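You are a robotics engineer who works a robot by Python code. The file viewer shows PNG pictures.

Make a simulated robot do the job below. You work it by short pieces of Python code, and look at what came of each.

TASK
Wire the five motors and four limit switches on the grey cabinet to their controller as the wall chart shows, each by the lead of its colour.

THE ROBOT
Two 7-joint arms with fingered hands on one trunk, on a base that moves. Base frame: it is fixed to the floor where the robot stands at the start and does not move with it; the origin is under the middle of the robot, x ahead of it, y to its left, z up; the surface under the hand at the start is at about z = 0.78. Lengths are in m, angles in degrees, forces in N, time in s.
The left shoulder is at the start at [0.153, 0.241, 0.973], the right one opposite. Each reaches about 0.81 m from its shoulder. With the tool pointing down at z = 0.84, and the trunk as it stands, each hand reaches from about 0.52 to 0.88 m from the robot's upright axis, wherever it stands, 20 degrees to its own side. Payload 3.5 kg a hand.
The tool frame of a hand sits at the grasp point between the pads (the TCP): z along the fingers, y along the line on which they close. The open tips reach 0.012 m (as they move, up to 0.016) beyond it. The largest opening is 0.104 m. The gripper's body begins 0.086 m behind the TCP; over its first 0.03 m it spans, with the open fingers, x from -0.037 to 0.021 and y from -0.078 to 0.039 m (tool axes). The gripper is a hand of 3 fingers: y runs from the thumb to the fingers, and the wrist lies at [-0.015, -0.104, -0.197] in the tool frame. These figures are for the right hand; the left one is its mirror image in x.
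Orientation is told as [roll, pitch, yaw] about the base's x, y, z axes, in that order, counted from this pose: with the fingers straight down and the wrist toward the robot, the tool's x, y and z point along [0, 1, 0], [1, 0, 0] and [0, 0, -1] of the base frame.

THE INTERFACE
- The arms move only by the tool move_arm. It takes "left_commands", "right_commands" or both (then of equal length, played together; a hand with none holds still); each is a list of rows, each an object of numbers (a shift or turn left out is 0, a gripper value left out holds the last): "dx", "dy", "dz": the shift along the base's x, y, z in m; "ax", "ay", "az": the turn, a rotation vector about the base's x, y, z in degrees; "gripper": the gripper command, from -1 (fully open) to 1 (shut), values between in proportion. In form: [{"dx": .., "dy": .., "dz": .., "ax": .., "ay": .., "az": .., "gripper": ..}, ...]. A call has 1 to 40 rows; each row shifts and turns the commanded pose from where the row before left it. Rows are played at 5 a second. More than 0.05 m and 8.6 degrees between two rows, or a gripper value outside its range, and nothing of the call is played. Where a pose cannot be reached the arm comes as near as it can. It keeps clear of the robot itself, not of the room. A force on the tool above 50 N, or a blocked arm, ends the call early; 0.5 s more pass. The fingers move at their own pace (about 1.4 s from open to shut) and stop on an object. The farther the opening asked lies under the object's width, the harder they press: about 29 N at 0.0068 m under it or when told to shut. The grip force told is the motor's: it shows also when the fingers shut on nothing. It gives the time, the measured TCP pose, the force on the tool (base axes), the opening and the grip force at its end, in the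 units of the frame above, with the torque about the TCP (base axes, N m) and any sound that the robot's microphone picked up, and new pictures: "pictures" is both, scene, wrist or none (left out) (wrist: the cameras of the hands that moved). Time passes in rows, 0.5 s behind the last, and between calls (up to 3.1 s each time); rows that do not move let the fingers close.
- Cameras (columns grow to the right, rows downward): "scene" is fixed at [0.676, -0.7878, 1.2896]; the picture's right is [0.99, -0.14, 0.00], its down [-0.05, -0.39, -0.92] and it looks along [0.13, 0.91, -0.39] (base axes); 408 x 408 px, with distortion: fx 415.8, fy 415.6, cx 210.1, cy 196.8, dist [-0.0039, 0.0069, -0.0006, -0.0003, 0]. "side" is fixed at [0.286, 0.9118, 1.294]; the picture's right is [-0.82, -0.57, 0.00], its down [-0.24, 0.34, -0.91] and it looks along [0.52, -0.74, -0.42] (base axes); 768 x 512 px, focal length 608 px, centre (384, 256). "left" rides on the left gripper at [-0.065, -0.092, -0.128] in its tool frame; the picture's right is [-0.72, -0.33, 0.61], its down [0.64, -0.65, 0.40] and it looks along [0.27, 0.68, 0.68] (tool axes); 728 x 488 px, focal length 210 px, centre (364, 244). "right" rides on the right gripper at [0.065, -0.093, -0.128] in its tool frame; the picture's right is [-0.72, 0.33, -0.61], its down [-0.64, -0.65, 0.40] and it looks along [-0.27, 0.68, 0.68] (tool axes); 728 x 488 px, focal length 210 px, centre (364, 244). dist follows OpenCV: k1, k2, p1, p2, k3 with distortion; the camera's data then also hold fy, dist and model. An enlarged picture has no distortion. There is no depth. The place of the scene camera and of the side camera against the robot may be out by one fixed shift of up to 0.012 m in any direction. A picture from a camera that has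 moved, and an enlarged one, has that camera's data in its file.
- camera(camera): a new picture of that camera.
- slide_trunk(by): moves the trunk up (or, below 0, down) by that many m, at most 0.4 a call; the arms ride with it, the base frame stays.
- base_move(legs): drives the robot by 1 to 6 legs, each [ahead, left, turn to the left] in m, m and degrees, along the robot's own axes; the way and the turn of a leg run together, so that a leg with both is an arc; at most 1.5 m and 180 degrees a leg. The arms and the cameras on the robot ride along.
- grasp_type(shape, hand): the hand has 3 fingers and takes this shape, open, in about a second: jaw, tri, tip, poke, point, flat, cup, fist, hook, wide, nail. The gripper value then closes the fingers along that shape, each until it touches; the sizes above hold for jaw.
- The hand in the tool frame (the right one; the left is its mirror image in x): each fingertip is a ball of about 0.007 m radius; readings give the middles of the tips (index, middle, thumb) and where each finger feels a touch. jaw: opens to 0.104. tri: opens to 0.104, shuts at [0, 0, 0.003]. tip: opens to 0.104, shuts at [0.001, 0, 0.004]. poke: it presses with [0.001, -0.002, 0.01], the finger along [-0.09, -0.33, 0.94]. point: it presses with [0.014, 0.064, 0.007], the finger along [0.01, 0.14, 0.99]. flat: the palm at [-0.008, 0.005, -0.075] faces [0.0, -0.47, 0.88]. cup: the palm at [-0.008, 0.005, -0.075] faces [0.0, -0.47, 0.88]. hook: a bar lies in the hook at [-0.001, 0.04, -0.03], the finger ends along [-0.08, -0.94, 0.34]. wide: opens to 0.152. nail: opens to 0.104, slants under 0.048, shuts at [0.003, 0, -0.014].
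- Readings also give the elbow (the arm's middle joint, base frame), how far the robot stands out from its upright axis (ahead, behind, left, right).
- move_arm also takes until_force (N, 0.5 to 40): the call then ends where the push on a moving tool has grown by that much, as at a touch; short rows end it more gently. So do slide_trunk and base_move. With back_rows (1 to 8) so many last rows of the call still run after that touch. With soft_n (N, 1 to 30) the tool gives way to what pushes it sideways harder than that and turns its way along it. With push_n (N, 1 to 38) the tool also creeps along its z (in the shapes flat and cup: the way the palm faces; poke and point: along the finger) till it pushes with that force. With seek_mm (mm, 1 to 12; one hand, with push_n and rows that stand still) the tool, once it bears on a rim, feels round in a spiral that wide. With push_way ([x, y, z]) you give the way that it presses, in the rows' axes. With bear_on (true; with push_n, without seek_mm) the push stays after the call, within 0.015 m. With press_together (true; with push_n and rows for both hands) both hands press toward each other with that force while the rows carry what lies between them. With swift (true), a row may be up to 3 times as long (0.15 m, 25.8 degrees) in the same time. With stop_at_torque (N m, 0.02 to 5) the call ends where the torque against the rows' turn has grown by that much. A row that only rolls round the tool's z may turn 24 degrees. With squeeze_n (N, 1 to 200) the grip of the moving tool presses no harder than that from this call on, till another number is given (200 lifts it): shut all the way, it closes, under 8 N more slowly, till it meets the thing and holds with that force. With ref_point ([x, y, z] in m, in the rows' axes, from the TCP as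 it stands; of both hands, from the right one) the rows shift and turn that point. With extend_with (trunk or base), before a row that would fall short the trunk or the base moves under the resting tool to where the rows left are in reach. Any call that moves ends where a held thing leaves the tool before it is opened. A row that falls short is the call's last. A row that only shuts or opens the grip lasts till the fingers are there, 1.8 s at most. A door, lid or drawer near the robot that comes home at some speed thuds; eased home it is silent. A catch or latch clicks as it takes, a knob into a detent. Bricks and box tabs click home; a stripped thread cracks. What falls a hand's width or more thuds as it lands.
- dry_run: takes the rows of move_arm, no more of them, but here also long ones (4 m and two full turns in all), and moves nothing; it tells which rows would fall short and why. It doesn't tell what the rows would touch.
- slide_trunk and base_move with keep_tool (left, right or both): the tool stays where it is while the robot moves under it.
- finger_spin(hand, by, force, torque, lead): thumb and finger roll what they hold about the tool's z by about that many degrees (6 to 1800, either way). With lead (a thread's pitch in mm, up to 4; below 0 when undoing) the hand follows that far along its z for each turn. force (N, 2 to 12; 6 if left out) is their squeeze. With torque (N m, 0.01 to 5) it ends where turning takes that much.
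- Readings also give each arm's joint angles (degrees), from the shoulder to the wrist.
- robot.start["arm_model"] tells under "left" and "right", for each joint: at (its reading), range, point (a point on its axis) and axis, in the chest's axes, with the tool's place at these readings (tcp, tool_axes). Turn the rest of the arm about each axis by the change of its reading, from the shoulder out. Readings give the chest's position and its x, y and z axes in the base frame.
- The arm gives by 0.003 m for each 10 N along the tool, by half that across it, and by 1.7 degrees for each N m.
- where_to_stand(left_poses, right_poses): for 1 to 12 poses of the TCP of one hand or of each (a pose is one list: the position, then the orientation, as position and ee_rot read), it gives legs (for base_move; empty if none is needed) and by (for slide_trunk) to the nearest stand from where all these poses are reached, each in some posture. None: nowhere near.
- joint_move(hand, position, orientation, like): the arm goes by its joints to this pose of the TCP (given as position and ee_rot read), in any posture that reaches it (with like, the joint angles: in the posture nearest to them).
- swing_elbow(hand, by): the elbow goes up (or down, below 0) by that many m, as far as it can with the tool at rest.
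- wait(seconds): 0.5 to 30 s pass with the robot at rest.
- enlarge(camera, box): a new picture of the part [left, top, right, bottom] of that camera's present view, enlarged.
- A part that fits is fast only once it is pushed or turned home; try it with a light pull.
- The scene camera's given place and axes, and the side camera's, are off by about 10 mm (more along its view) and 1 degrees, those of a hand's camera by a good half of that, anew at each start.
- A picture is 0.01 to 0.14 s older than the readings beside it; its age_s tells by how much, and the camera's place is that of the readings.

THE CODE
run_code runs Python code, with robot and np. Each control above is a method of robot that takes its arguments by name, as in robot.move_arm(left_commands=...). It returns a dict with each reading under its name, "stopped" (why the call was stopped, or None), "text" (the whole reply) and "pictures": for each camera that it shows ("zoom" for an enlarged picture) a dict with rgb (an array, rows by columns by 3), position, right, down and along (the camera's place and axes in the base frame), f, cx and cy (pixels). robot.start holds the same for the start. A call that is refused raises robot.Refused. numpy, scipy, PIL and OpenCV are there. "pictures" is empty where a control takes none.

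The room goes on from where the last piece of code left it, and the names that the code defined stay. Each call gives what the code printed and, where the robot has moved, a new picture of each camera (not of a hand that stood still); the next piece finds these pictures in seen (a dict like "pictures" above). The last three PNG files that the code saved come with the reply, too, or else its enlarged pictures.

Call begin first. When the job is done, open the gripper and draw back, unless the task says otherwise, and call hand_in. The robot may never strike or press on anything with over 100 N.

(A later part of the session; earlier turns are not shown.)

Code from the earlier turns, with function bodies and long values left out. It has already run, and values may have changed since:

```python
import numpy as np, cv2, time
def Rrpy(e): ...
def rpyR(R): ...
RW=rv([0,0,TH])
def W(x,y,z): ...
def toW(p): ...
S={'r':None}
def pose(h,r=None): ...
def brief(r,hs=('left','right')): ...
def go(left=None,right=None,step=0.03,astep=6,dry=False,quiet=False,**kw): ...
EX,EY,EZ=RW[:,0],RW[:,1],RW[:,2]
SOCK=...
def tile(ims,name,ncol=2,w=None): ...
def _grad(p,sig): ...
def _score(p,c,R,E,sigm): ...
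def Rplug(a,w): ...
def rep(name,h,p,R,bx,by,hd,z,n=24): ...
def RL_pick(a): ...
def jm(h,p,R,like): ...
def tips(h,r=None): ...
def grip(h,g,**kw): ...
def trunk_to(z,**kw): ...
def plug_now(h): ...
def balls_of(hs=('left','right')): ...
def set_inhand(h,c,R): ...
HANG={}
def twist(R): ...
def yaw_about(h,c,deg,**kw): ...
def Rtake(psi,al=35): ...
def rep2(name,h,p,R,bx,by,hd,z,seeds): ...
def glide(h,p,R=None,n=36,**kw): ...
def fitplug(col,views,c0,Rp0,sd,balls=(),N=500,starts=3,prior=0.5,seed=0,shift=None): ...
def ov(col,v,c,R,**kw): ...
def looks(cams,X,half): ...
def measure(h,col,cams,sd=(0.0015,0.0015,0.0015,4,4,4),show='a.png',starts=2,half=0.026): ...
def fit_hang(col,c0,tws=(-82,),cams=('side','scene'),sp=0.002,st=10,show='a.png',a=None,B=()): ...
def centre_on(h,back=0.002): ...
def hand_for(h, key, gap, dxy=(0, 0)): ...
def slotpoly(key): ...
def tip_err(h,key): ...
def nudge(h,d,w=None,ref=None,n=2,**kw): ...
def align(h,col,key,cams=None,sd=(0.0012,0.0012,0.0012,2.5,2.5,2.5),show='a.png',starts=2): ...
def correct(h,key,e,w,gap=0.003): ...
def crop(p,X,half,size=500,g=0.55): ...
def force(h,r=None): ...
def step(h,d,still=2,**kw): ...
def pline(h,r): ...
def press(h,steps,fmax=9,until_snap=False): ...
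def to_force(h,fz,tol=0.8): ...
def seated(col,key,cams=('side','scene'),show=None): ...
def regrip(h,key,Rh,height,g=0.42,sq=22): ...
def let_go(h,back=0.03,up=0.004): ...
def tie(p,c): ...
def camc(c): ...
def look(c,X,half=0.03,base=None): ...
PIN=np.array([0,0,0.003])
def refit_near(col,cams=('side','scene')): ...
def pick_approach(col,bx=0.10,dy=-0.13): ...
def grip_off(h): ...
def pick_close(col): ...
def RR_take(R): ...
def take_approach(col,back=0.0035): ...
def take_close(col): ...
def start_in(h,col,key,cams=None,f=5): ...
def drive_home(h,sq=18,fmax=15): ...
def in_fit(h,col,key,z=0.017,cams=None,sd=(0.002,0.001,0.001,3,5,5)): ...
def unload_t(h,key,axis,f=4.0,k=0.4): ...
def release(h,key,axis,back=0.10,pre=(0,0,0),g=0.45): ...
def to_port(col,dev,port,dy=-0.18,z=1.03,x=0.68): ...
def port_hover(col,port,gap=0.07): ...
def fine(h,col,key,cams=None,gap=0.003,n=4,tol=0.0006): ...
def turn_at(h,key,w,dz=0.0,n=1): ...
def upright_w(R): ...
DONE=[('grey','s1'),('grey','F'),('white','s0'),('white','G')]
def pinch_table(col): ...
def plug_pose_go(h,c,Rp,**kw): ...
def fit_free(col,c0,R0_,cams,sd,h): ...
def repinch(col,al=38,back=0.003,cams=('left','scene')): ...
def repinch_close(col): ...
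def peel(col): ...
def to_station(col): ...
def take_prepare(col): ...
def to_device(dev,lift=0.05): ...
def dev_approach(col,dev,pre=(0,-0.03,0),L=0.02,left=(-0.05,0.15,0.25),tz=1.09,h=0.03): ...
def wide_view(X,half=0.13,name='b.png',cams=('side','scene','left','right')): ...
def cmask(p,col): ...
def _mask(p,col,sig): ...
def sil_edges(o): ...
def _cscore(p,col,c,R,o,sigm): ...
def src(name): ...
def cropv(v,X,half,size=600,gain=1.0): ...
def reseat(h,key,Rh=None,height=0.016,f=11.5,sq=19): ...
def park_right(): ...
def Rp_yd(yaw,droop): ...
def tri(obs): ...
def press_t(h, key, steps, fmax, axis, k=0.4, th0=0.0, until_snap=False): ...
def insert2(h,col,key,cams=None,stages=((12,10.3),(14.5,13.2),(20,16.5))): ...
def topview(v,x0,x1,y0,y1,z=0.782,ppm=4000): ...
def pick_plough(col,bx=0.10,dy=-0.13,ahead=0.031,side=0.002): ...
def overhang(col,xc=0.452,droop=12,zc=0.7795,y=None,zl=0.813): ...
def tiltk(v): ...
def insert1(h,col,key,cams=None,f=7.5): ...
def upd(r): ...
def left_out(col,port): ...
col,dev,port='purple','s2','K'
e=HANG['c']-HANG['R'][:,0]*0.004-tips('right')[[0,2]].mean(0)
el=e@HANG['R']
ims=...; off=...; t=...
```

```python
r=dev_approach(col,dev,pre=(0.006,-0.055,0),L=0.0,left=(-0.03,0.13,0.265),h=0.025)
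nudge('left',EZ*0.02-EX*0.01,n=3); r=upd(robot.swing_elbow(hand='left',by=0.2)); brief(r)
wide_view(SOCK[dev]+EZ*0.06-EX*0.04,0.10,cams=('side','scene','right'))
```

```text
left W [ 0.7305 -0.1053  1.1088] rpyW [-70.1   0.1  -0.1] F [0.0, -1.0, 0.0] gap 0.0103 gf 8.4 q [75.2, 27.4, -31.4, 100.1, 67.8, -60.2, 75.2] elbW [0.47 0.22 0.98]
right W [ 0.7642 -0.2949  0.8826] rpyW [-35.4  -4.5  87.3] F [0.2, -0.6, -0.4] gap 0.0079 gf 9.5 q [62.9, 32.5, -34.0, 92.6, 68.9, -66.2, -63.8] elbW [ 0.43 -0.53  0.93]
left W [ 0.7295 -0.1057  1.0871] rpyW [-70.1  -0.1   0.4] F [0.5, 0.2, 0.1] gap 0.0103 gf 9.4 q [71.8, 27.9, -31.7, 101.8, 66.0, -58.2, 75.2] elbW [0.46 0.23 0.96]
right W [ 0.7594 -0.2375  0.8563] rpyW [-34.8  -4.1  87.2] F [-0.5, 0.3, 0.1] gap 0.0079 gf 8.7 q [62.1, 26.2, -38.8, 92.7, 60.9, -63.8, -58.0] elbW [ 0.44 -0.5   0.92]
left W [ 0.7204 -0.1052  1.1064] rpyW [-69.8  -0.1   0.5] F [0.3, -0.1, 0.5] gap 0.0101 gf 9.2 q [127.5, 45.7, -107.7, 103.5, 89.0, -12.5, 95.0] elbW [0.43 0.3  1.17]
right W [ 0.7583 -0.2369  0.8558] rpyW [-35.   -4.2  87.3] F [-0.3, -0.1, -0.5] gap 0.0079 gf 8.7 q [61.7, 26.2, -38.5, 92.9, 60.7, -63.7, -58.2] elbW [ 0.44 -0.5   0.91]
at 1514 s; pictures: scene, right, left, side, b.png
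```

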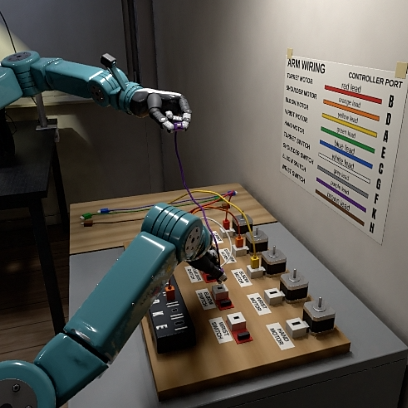

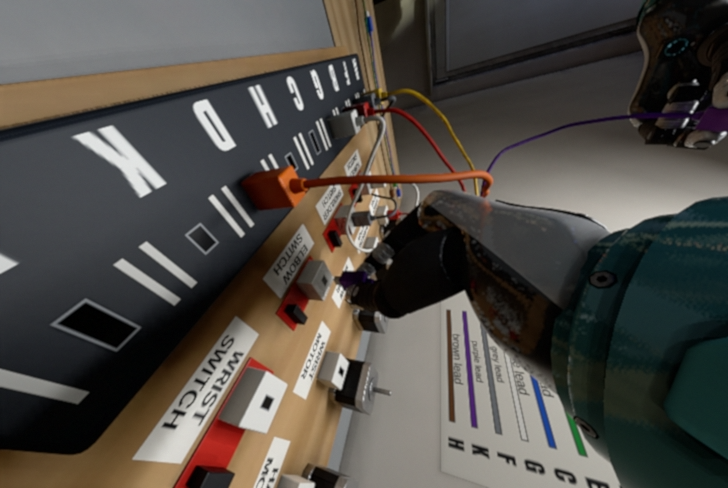

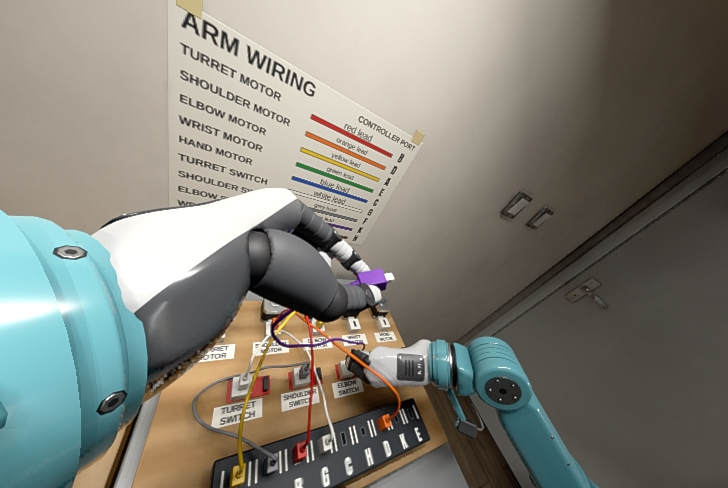

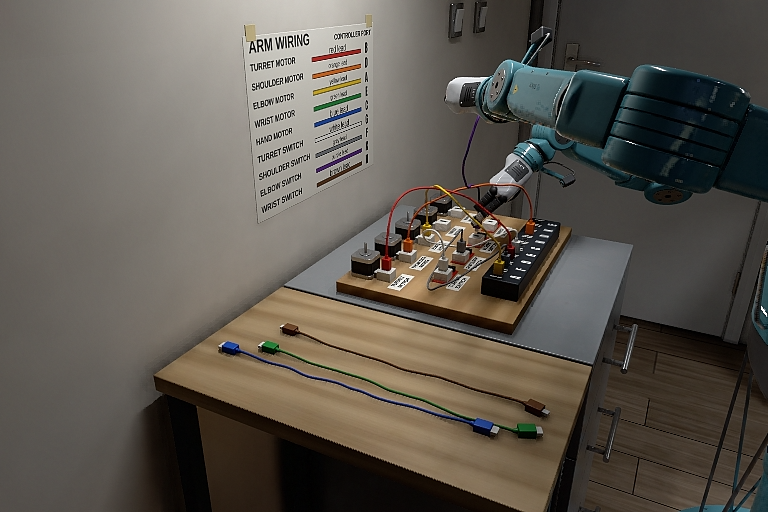

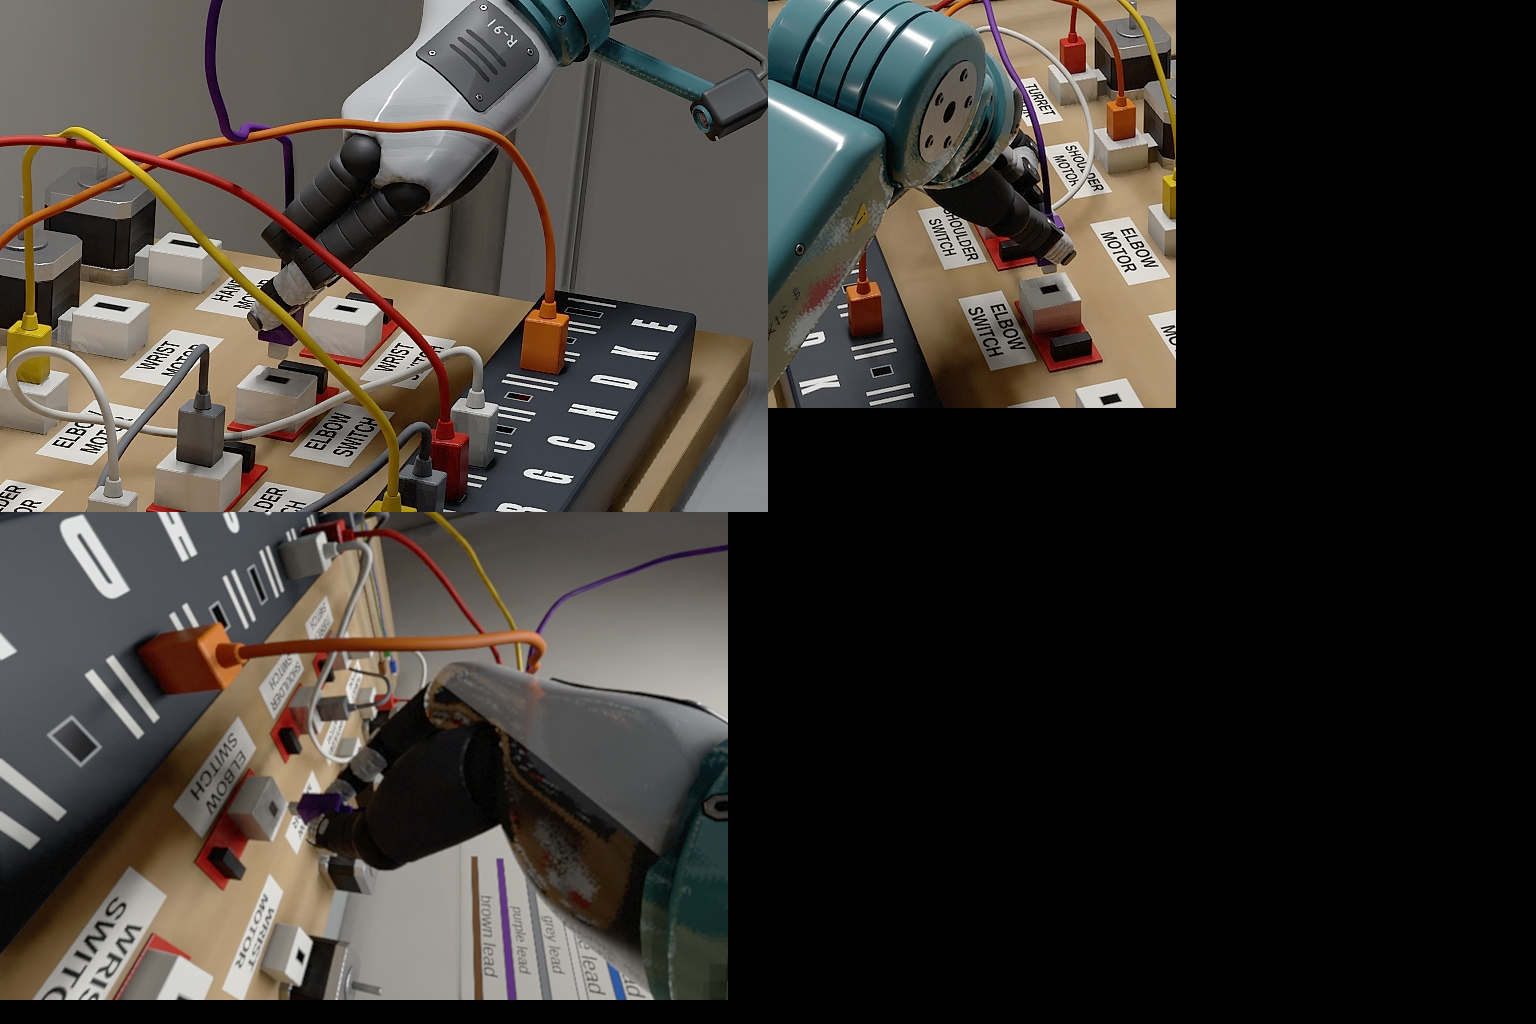

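```python
code='''
def skew(h):
    t=S['r'][h+'_fingertips']; return abs(t[0][0]-t[2][0])
def insert2(h,col,key,cams=None,sq=12,f=10.0,n=4):
    axis,k,th0=S['ins']; ims=[]; e=None; n0=len(S.setdefault('allheard',[]))
    def heard(): return bool(S['heard']) or len(S['allheard'])>n0
    if not heard(): grip(h,1,squeeze_n=sq)
    for i in range(n):
        if heard(): break
        press_t(h,key,[0.0012]*6,f,axis,k=k,th0=th0,until_snap=True)
        if heard(): break
        e,c,R=in_fit(h,col,key,z=0.015,cams=cams,sd=(0.002,0.001,0.001,3,4,4)); ims+=S['ims']
        if S['odd'] or skew(h)>0.005 or e[2]>-1.8: print('stop: odd',S['odd'],'skew',skew(h)); break
        w=upright_w(R); w=w-EZ*(w@EZ); a=np.linalg.norm(w)
        if 2.0<a<12: print('upright',np.round(toW(w),1)); turn_at(h,key,w*min(0.8,4/a),0,2)
        elif a<=2.0:
            for ww in (EX*2,-EX*4,EX*2+EY*2,-EY*4,EY*2):
                turn_at(h,key,ww,-0.0004 if force(h)[2]<f-0.7 else 0,1)
                if heard(): break
    S['ok']=heard(); print('heard',S['ok'])
    if S['ok']:
        S['heard'].append('snap'); press_t(h,key,[0.0012]*5,10.3,axis,k=k,th0=th0)
        e,c,R=in_fit(h,col,key,z=0.0115,cams=cams,sd=(0.002,0.001,0.001,3,3,3)); ims+=S['ims']
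    S['ims']=ims; print('tips',np.round(toW(tips(h)[[0,2]]-SOCK[key])*1e3,1).tolist()); return e
'''
open('lib41.py','w').write(code); exec(code)
ims=fine('right',col,dev)
e=insert1('right',col,dev); ims+=S['ims'][-3:]
if e[2]<-1.8 and not S['odd']:
    e=insert2('right',col,dev); ims+=S['ims'][-3:]
tile(ims,'a.png',3,w=380)
```

```text
align [85.4, 85.4] d [-0.2 -0.3  0.7  0.1  0.6  2. ] alt [-0.2 -0.3  0.8  0.1  0.6  2. ] {'right': (0.75, [-0.8, 1.1, -0.1])} 
   tip err mm [ 0.23  0.78 10.97] rot fix [-0.5  1.7  0.1] inhand [3.8 2.1 5.4] tips [0.0003, 0.0114, 0.0035] [-0.0003, -0.0097, 0.0029]
align [62.4, 62.4] d [-0.2  0.   1.2 -1.6  1.3  0.9] alt [-0.2  0.   1.2 -1.5  1.3  1. ] {'right': (0.79, [0.1, 1.5, 1.7])} 
   tip err mm [0.03 0.95 3.21] rot fix [-1.7  1.4 -1.5] inhand [2.7 2.5 3.9] tips [0.0003, 0.0114, 0.0035] [-0.0003, -0.0097, 0.0029]
align [63.7, 63.7] d [ 1.6 -0.1  1.7 -1.7 -0.  -0.4] alt [ 1.6 -0.2  1.7 -1.7  0.  -0.4] {'right': (0.79, [-0.0, 1.6, 1.6])} 
   tip err mm [-0.03  0.89  3.21] rot fix [-1.6  1.3 -3.4] inhand [2.8 2.5 3.9] tips [0.0003, 0.0114, 0.0035] [-0.0003, -0.0097, 0.0029]
align [72.1, 72.0] d [ 1.5  0.   1.9 -0.5  0.9  0.2] alt [ 1.5  0.   1.9 -0.5  0.9  0.2] {'right': (0.83, [-0.1, 1.8, 1.5])} 
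   tip err mm [0.2  0.77 2.92] rot fix [-1.6  0.3 -1.4] inhand [2.8 2.3 3.9] tips [0.0003, 0.0114, 0.0035] [-0.0003, -0.0097, 0.0029]
  z 0.8466 F [ 0.3 -0.4  0.6] gf 9.5 gap 0.0078  
  z 0.8451 F [ 0.  -0.5  1.9] gf 8.8 gap 0.0078  
  z 0.8448 F [0.3 0.  3.9] gf 8.9 gap 0.0079  
  z 0.8442 F [0.8 0.4 5.3] gf 9.3 gap 0.0079  
  z 0.8429 F [1.1 1.  6.6] gf 9.0 gap 0.008  
  z 0.8429 F [1.9 0.7 7.8] gf 9.6 gap 0.0091  
tip now mm [ 0.   0.3 -1.4] centre [ 0.7 -0.6 17.5] axis [-0.037  0.045 -0.998] twist 1.5 [88, 88]
upright [-2.6 -2.1  0. ]
  z 0.8429 F [1.2 0.3 7.2] gf 8.9 gap 0.0092  
  z 0.8427 F [1.3 0.3 7. ] gf 8.8 gap 0.0087  
  z 0.8427 F [ 0.8 -0.2  7.5] gf 9.1 gap 0.0083  
tip now mm [ 0.1  0.3 -1.5] centre [ 0.3  0.4 17.4] axis [-0.012 -0.001 -1.   ] twist 0.7 [85, 85]
at 1525 s; pictures: scene, right, side, a.png
```

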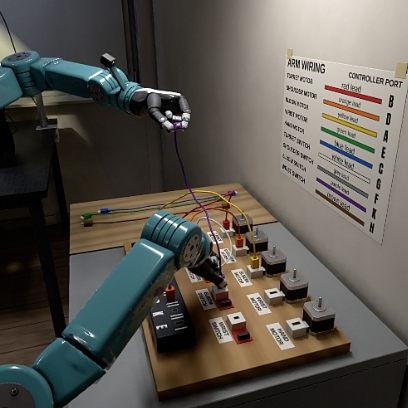

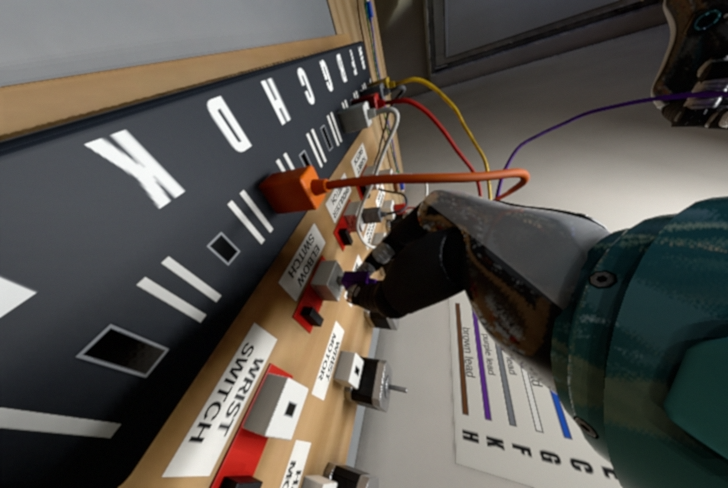

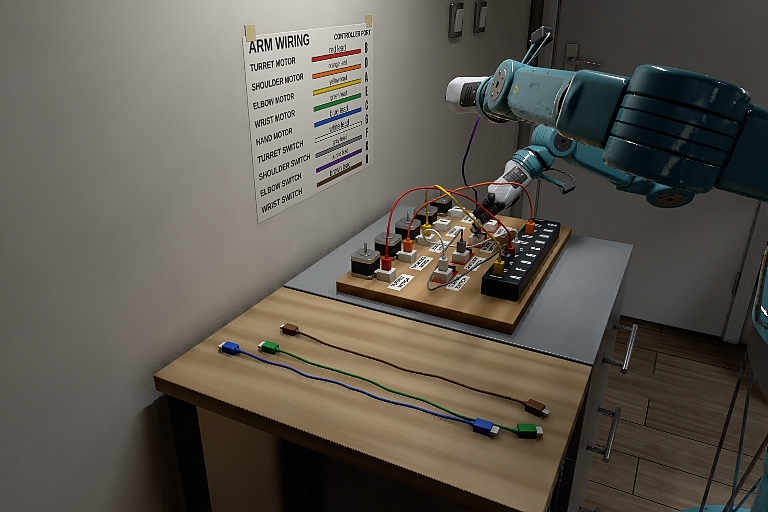

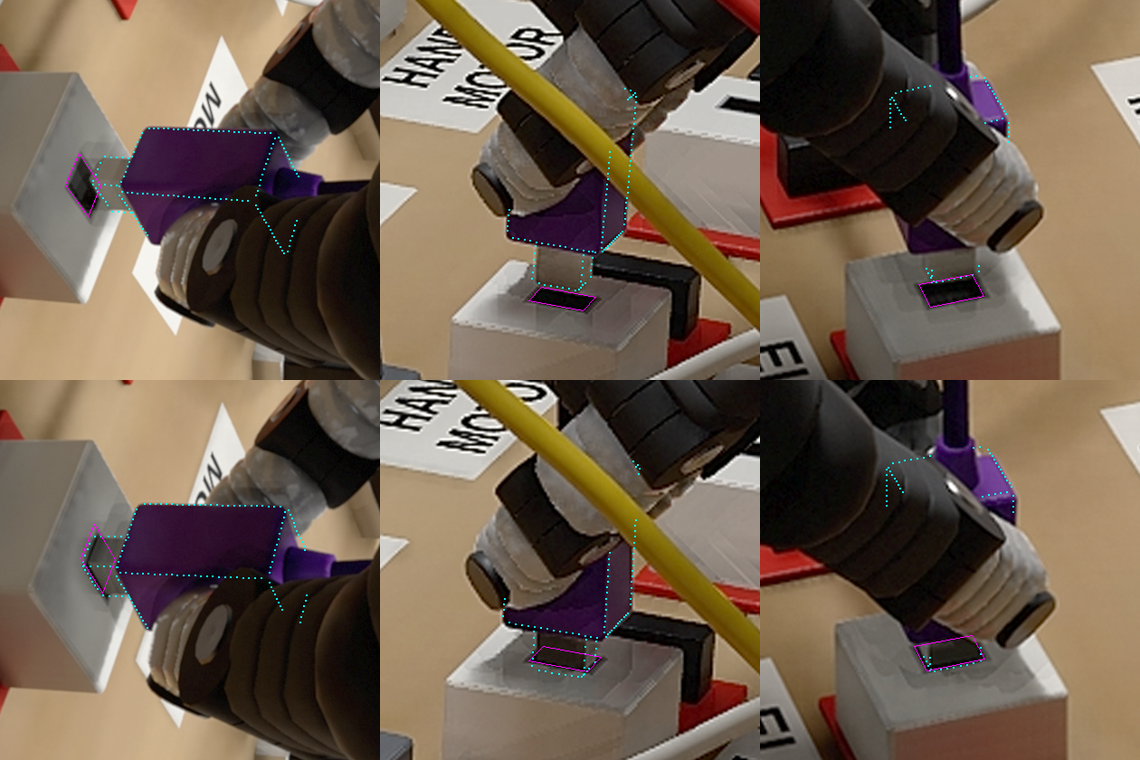

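```python
S['ins']=(*tiltk(EX*0.3),0.3); S['th']=0.3+0.3*8.5
e=insert2('right',col,dev,sq=11,f=9.3); tile(S['ims'][-6:],'a.png',3,w=380)
```

```text
right tips [[0.0018, 0.0124, 0.0038], [-0.0081, -0.0031, -0.0578], [-0.0014, -0.0085, 0.0027]] gap 0.0083 gf 10.6 F [0.8, -0.6, 7.3] {'left_touch': [[-0.0005, 0.0074, 0.0038], None, [0.0008, -0.0074, 0.0028]], 'right_touch': [[0.0002, 0.0076, 0.0038], None, [-0.0011, -0.0033, 0.0026]]}
  z 0.8413 F [ 1.2 -1.   9.1] gf 11.2 gap 0.0082  
  z 0.8408 F [ 1.1 -0.4  9.5] gf 10.9 gap 0.0082  
tip now mm [ 1.6  1.7 -2.6] centre [ 0.3  0.2 16.2] axis [ 0.071  0.074 -0.995] twist 1.6 [55, 55]
upright [-4.2  4.1  0. ]
  z 0.8408 F [1.5 0.  9. ] gf 11.5 gap 0.0082  
  z 0.8406 F [1.5 0.1 8.7] gf 11.0 gap 0.0081  
  z 0.8402 F [ 1.4 -0.4 10.2] gf 11.3 gap 0.0081  
tip now mm [ 1.7  1.5 -2.7] centre [ 0.7  0.7 16.1] axis [ 0.055  0.042 -0.998] twist 0.6 [66, 65]
upright [-2.4  3.2  0. ]
  z 0.8392 F [ 2.  -0.6 10.6] gf 11.1 gap 0.0081  
  z 0.8391 F [ 2.2 -1.   9.8] gf 11.1 gap 0.0081  
  z 0.8383 F [ 1.8 -0.1 11. ] gf 11.8 gap 0.0082  
tip now mm [ 1.6  0.8 -4.5] centre [ 2.3  1.1 14.4] axis [-0.035 -0.015 -0.999] twist 0.3 [74, 74]
upright [ 0.9 -2.   0. ]
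  z 0.8387 F [ 2.3 -0.2 10.4] gf 11.5 gap 0.0081  
  z 0.8385 F [ 1.6  0.3 10.3] gf 11.1 gap 0.0082  
  z 0.8367 F [ 1.1 -0.4 10.7] gf 10.8 gap 0.0082  
tip now mm [ 1.6  0.7 -4.6] centre [ 2.3  0.9 14.3] axis [-0.033 -0.011 -0.999] twist 0.4 [71, 71]
  z 0.8373 F [ 1.8 -0.3  9.5] gf 10.7 gap 0.0081  
  z 0.837 F [ 1.9 -0.7  9.1] gf 11.0 gap 0.0081  
  z 0.8367 F [ 1.6 -0.9  9.6] gf 11.2 gap 0.0081  
  z 0.8371 F [ 1.9 -0.7  9.9] gf 10.6 gap 0.0081  
  z 0.8367 F [ 2.1 -0.9  8.9] gf 10.8 gap 0.0082  
heard False
tips [[3.0, 10.9, 12.1], [2.0, -11.1, 13.1]]
at 1536 s; pictures: scene, right, side, a.png
```

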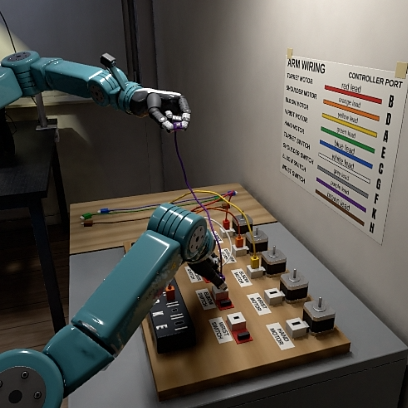

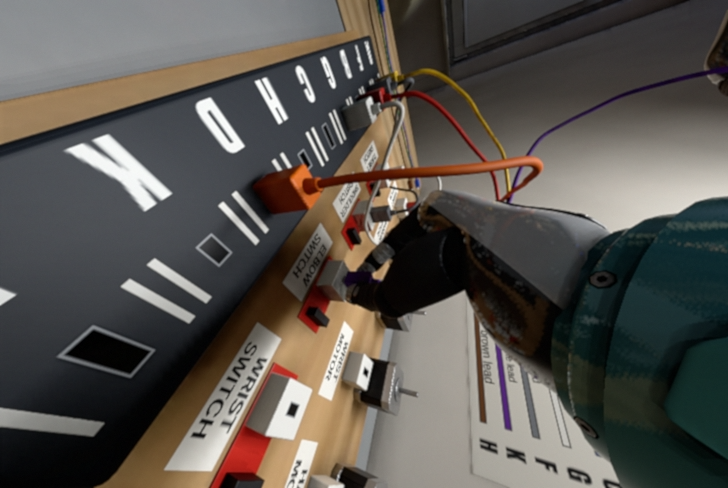

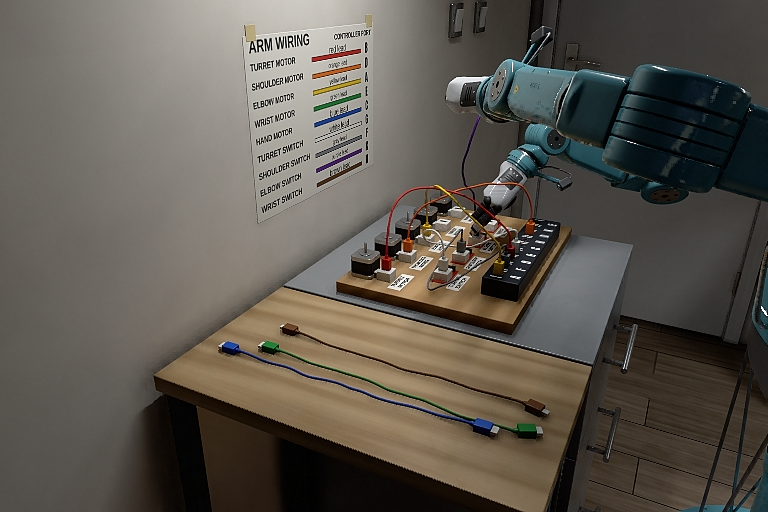

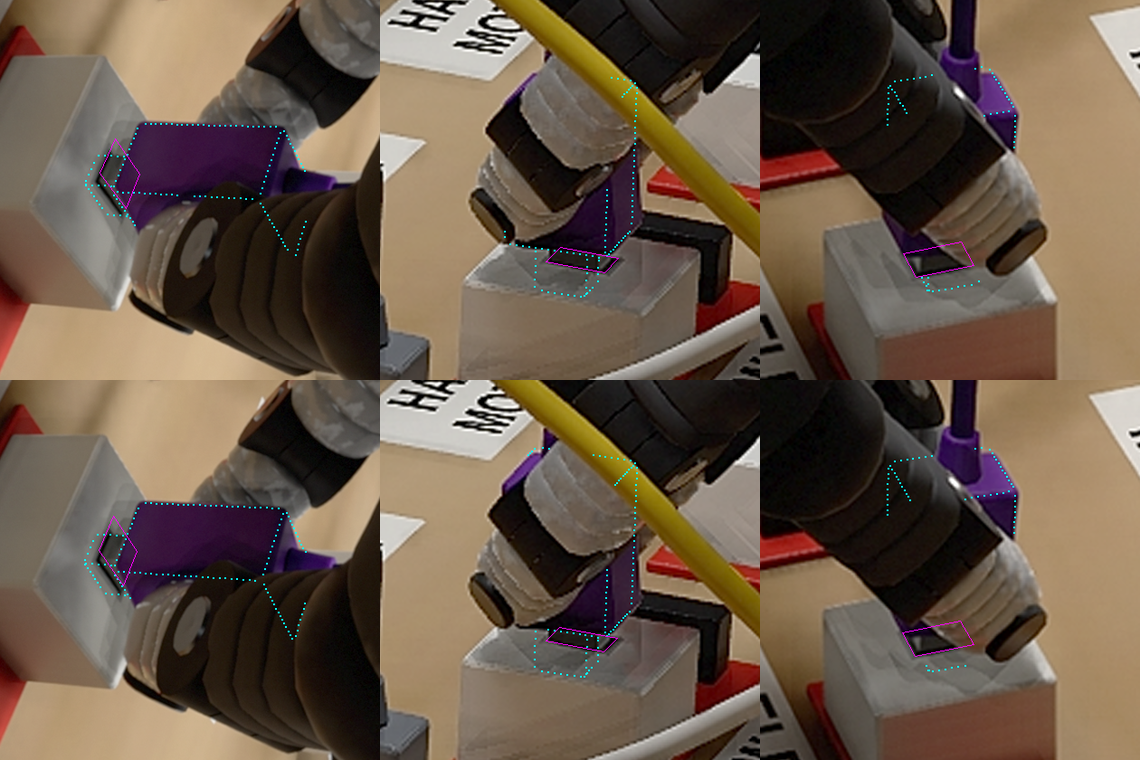

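```python
code='''
def fresh_grip(h,col,key,Rh,cams=None,sq=12,up=0.0042):
    S['th']=0; unload_t(h,key,EX,f=3.5,k=0)
    grip(h,1,squeeze_n=5); grip(h,0.6); nudge(h,EZ*0.005)
    go(**{h:(SOCK[key]+EZ*0.019-Rh@PIN,Rh)},step=0.004,astep=3,until_force=3,quiet=True)
    grip(h,0.5); grip(h,0.62)
    e,c,R=in_fit(h,col,key,z=0.014,cams=cams,sd=(0.002,0.001,0.001,3,4,4)); ims=list(S['ims'])
    cw=c-SOCK[key]; hor=cw-EZ*cw[2]; tgt=SOCK[key]+EZ*(cw[2]+up)+hor*0.5; es=[]
    for i in range(3): step(h,np.zeros(3),0); es.append(tips(h)[[0,2]].mean(0)-tgt)
    nudge(h,-np.mean(es,0)); step(h,np.zeros(3),1)
    grip(h,1,squeeze_n=6); grip(h,1,squeeze_n=sq)
    print('tips',np.round(toW(tips(h)[[0,2]]-SOCK[key])*1e3,1).tolist())
    e,c,R=in_fit(h,col,key,z=cw[2],cams=cams,sd=(0.002,0.001,0.001,3,4,4)); S['ims']=ims+S['ims']; S['th']=0
    return e
'''
open('lib42.py','w').write(code); exec(code)
e=fresh_grip('right',col,dev,RW@Rrpy([-34,-3,89])); tile(S['ims'],'a.png',3,w=380)
```

```text
z 0.8372 F [ 1.3 -0.6  4.7] gf 11.0 gap 0.008  
  z 0.8374 F [0.8 0.1 2.8] gf 11.4 gap 0.008  
right tips [[0.0015, 0.0124, 0.0038], [-0.0081, -0.0031, -0.0578], [-0.0002, -0.0095, 0.0031]] gap 0.0079 gf 5.5 F [0.7, 0.1, 2.9] {'left_touch': [[-0.0002, 0.0067, 0.0036], None, [-0.0006, -0.0092, 0.0026]], 'right_touch': [[-0.0004, 0.0071, 0.004], None, [0.001, -0.0047, 0.0031]]}
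right tips [[0.0006, 0.0186, 0.0037], [-0.0096, -0.0043, -0.0507], [-0.0003, -0.0173, 0.0022]] gap 0.021 gf 0.1 F [1.0, -0.2, -1.0] {'left_touch': [[0.0002, 0.0069, 0.0032], None, [-0.0004, -0.0082, 0.0027]]}
right tips [[-0.0003, 0.02, 0.0051], [-0.0085, -0.0026, -0.0469], [0.0002, -0.0207, 0.0027]] gap 0.0242 gf 0.1 F [0.2, -0.3, 0.0] {'left_touch': [[-0.0019, 0.0063, 0.0048], None, [-0.0001, -0.0086, 0.0028]]}
right tips [[0.001, 0.0157, 0.0037], [-0.0079, -0.0039, -0.0472], [0.0004, -0.0155, 0.0029]] gap 0.0201 gf 0.0 F [0.5, -0.5, 0.0] {'left_touch': [[-0.0018, 0.0059, 0.0036], None, [-0.0001, -0.0078, 0.0026]]}
tip now mm [ 0.4 -0.9 -5.8] centre [ 1.3  0.2 13.1] axis [-0.047 -0.061 -0.997] twist -1.6 [64, 64]
right tips [[0.0026, 0.0096, 0.0044], [-0.0092, -0.0033, -0.051], [-0.0001, -0.0133, 0.0019]] gap 0.0086 gf 6.3 F [0.7, 0.7, 0.5] {'left_touch': [[-0.0013, 0.0068, 0.0038], None, [0.0002, -0.0076, 0.0028]], 'right_touch': [[0.0, 0.0052, 0.0047], None, [0.001, -0.0078, 0.0035]]}
right tips [[0.0013, 0.0092, 0.0042], [-0.0084, -0.0023, -0.0568], [0.0001, -0.0117, 0.0028]] gap 0.0058 gf 12.0 F [0.1, 0.0, 0.8] {'left_touch': [[-0.0012, 0.0065, 0.0037], None, [-0.0001, -0.0077, 0.0034]], 'right_touch': [[0.0013, 0.0053, 0.0043], None, [0.0002, -0.0064, 0.0031]]}
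tips [[2.0, 10.4, 17.2], [1.8, -10.6, 18.0]]
tip now mm [ 1.  -0.3 -5.6] centre [ 1.2 -0.5 13.3] axis [-0.01  0.01 -1.  ] twist 0.6 [75, 74]
at 1547 s; pictures: scene, right, side, a.png
```

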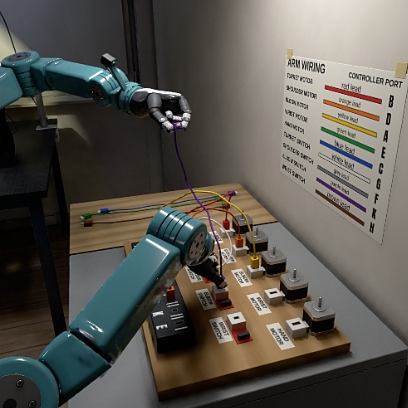

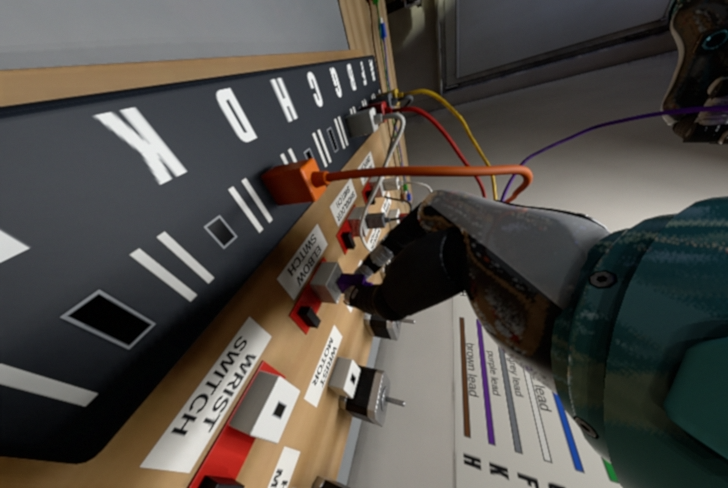

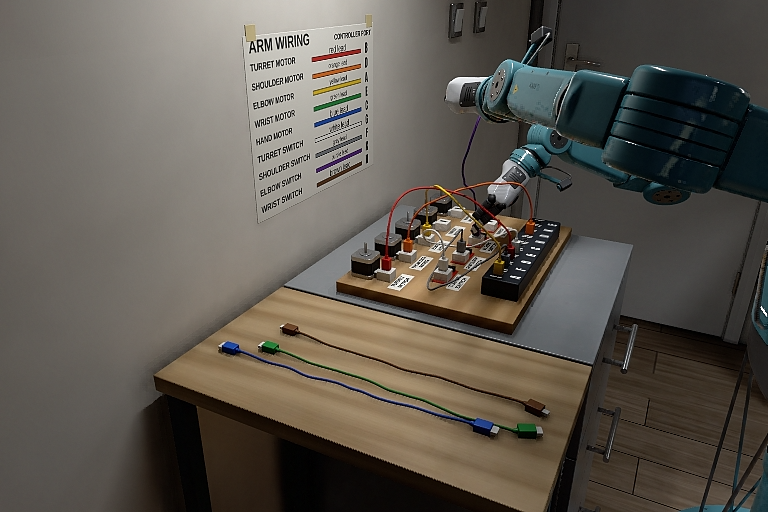

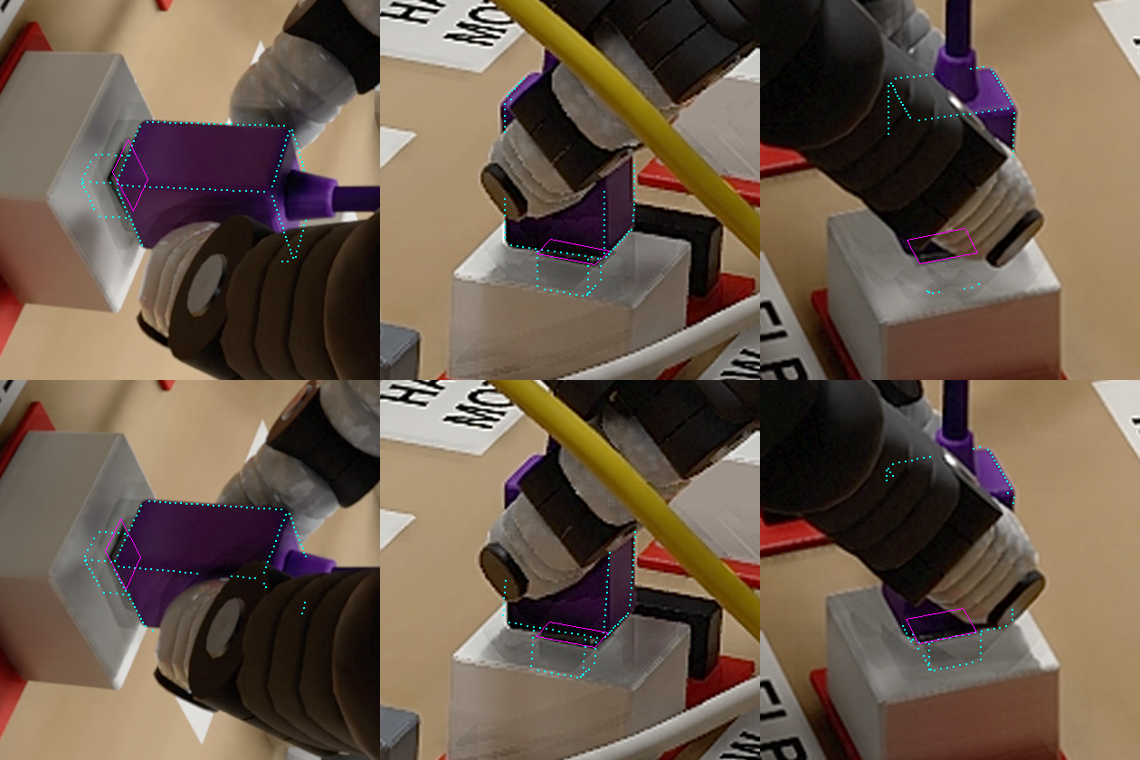

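```python
nudge('right',-EX*0.0012)
S['ins']=(*tiltk(EX*0.3+EY*0.03),0.0); S['heard']=[]
e=insert2('right',col,dev,sq=14,f=12,n=2); tile(S['ims'][-6:],'a.png',3,w=380)
```

```text
right tips [[0.004, 0.0094, 0.0048], [-0.0089, -0.0024, -0.0592], [0.0018, -0.0118, 0.0025]] gap 0.0054 gf 13.8 F [1.4, 1.1, 1.7] {'left_touch': [[-0.0004, 0.0065, 0.0038], None, [-0.0009, -0.0081, 0.0029]], 'right_touch': [[0.003, 0.0049, 0.004], None, [0.0011, -0.0055, 0.0031]]}
  z 0.8405 F [1.7 0.2 3.6] gf 14.0 gap 0.0055  
  z 0.8404 F [1.9 0.  5.2] gf 13.9 gap 0.0049  
  z 0.8402 F [2.  0.  7.3] gf 13.7 gap 0.0054  
  z 0.842 F [ 2.  -0.2  8. ] gf 13.8 gap 0.0059  
  z 0.8417 F [ 1.9 -0.3  9.4] gf 14.2 gap 0.0056  
   << heard snap >>
  z 0.8383 F [ 0.6 -1.3  7.9] gf 14.2 gap 0.0041 snap 
heard True
  z 0.838 F [-2.1 -1.5  9.1] gf 13.9 gap 0.0038  
  z 0.8379 F [-1.1 -1.7  9.6] gf 13.9 gap 0.0038  
  z 0.8377 F [-2.1 -1.6 11.1] gf 14.0 gap 0.0037  
tip now mm [ 0.1 -1.7 -8.1] centre [ 0.2 -0.3 10.7] axis [-0.002 -0.073 -0.997] twist 1.3 [64, 64]
tips [[0.5, 10.4, 13.1], [0.9, -10.8, 14.6]]
at 1555 s; pictures: scene, right, side, a.png
```

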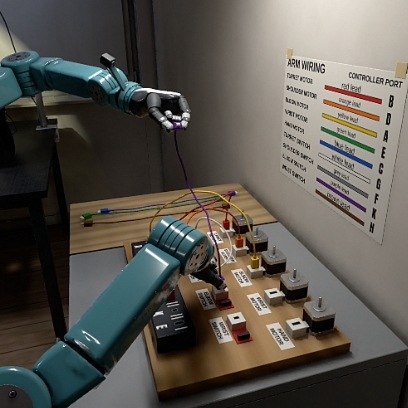

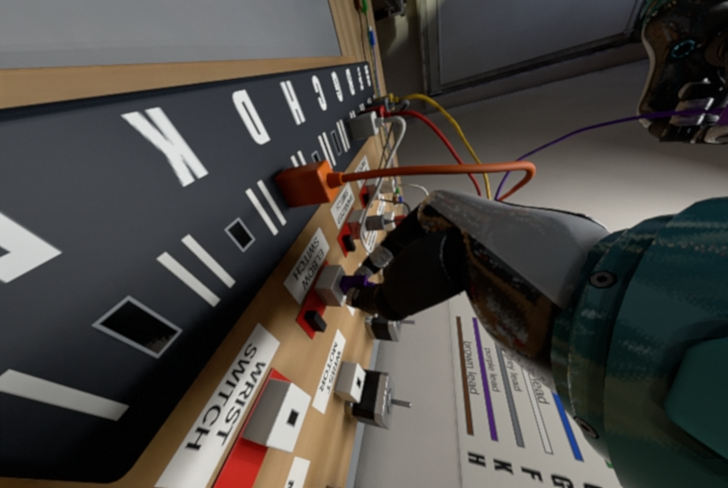

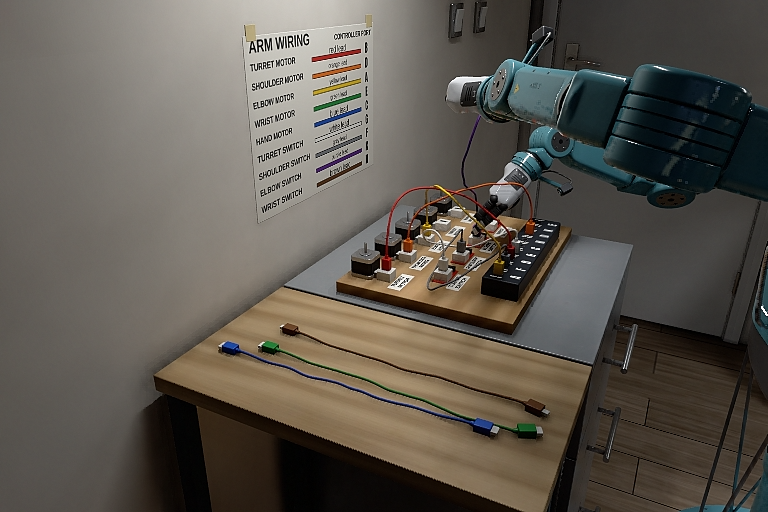

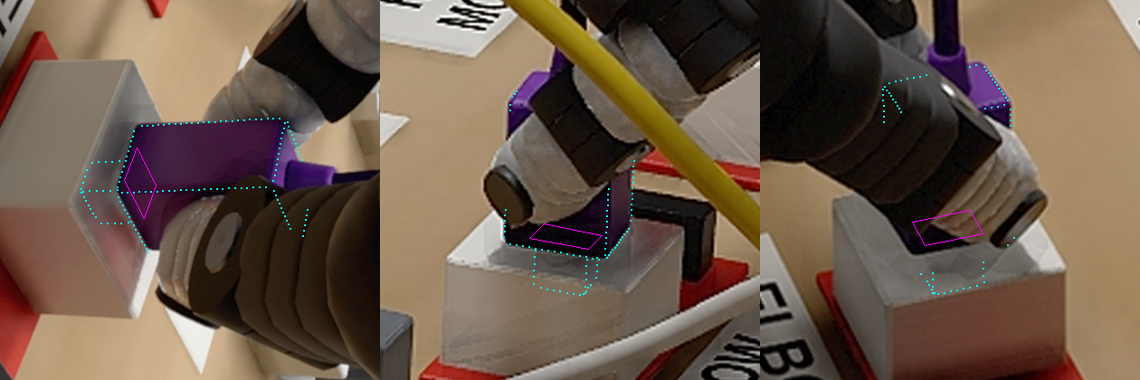

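```python
code='''
def right_out(dev,dy=-0.05):
    unload_t('right',dev,S['ins'][0],f=2.0,k=0.3)
    grip('right',0.6); nudge('right',EZ*0.012,n=3); p,R=pose('right')
    r=nudge('right',-R[:,2]*0.025+EZ*0.005,n=4,until_force=2.5)
    if not r['stopped']: r=nudge('right',EZ*0.03+EY*dy+EX*0.005,n=8,until_force=2.5)
    if not r['stopped']: r=nudge('right',EZ*0.09-EY*0.01,n=10,until_force=2.5)
    brief(r,['right']); return r
'''
open('lib43.py','w').write(code); exec(code)
r=right_out(dev); DONE.append(('purple','s2'))
if not r['stopped']:
    park_right()
    ims=seated(col,dev)+seated('orange','D'); tile(ims,'a.png',4,w=360)
    to_port(col,dev,port,z=1.06)
    wide_view(W(0.72,-0.25,0.95),0.16,cams=('side','scene','left'))
```

```text
z 0.8382 F [-1.3  0.1  7. ] gf 13.9 gap 0.0037  
  z 0.8398 F [-0.7  0.9  2.8] gf 13.8 gap 0.0035  
right tips [[-0.0004, 0.0178, 0.0039], [-0.0079, -0.0043, -0.0504], [-0.0001, -0.0181, 0.0028]] gap 0.0215 gf 0.0 F [-0.7, -0.2, 0.6] {'left_touch': [[-0.0007, 0.0074, 0.0033], None, [0.0002, -0.008, 0.0034]]}
right W [ 0.7475 -0.2695  0.8938] rpyW [-33.9  -2.6  89.1] F [0.2, 0.3, -0.4] gap 0.0206 gf 0.1 q [64.8, 30.6, -36.2, 95.7, 67.0, -70.1, -59.3] elbW [ 0.44 -0.52  0.94]
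STOPPED stopped in row 7 (right hand): the force on the tool changed by as much as was asked; the commanded pose now lies on the row's line, as far along as the tool got
at 1563 s; pictures: scene, right, side
```

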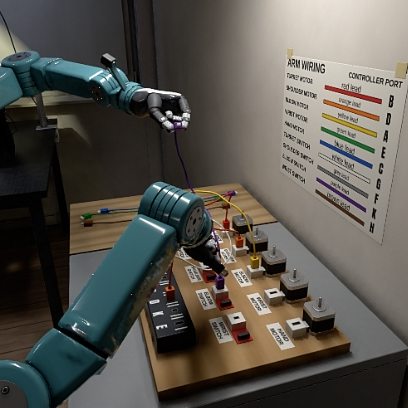

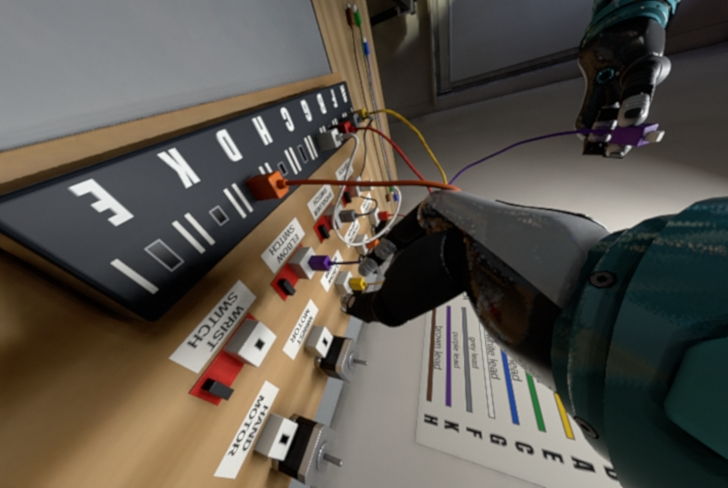

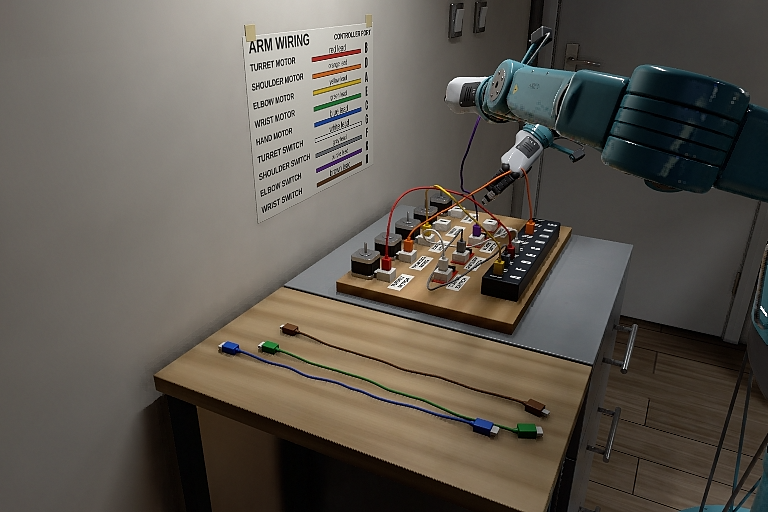

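```python
wide_view(W(0.71,-0.24,0.94),0.07,cams=('side','left','right','scene'))
ims=seated('orange','D',cams=('side','right'))+seated('orange','m1'); tile(ims,'a.png',4,w=360)
```

```text
seat orange D centre-socket mm [ 0.15 -0.57 11.24] proud 0.34 rot [ 0.6 -0.3 -0.3] score 126
seat orange m1 centre-socket mm [-0.21 -1.23 11.45] proud 0.55 rot [-0.1  0.8  1.7] score 135
at 1563 s; pictures: b.png, a.png
```

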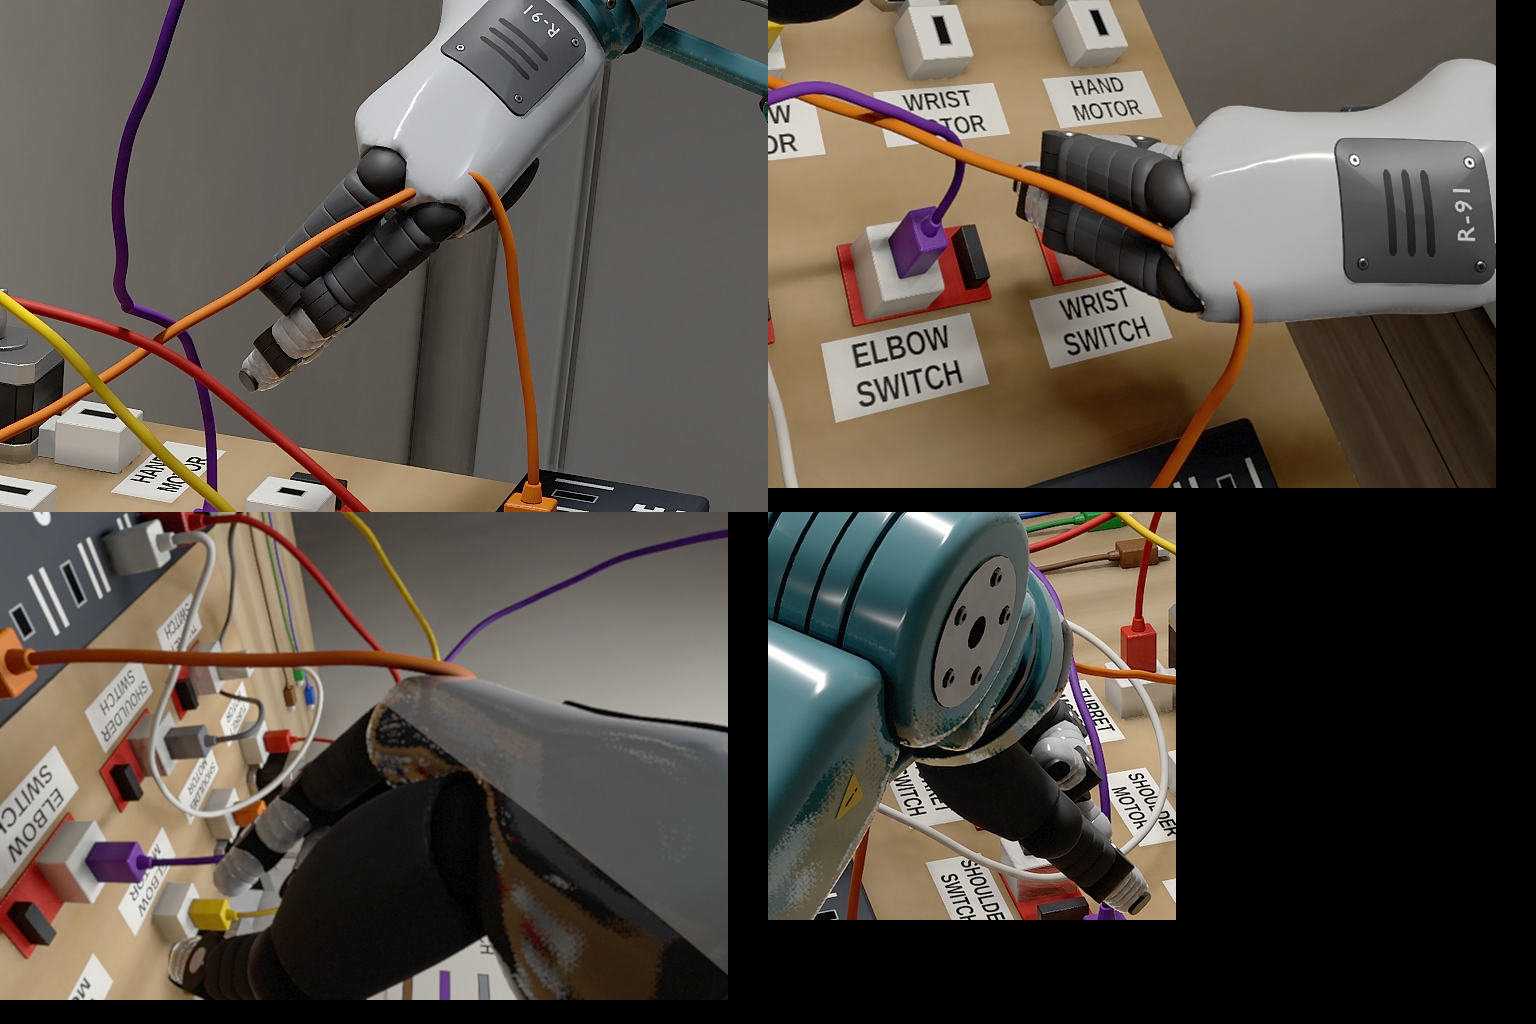

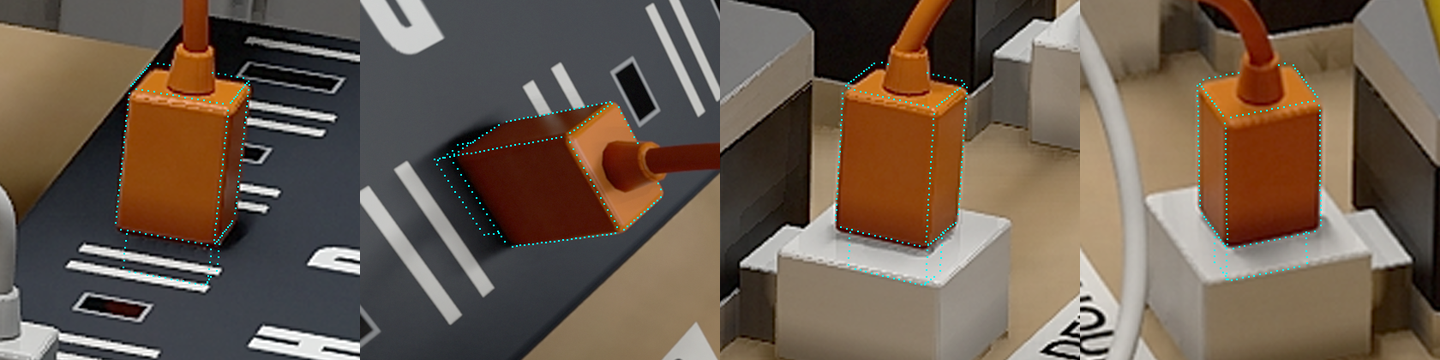

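```python
r=go(right=(W(0.753,-0.272,0.850),None),step=0.005,until_force=3)
upd(robot.wait(seconds=1.5))
wide_view(W(0.71,-0.24,0.92),0.07,cams=('side','left','right'))
```

```text
right W [ 0.7539 -0.271   0.851 ] rpyW [-33.8  -2.7  89.2] F [0.2, 0.4, -0.6] gap 0.0206 gf 0.0 q [60.7, 30.1, -37.0, 92.5, 66.2, -65.3, -63.8] elbW [ 0.43 -0.52  0.92]
at 1567 s; pictures: scene, right, side, b.png
```

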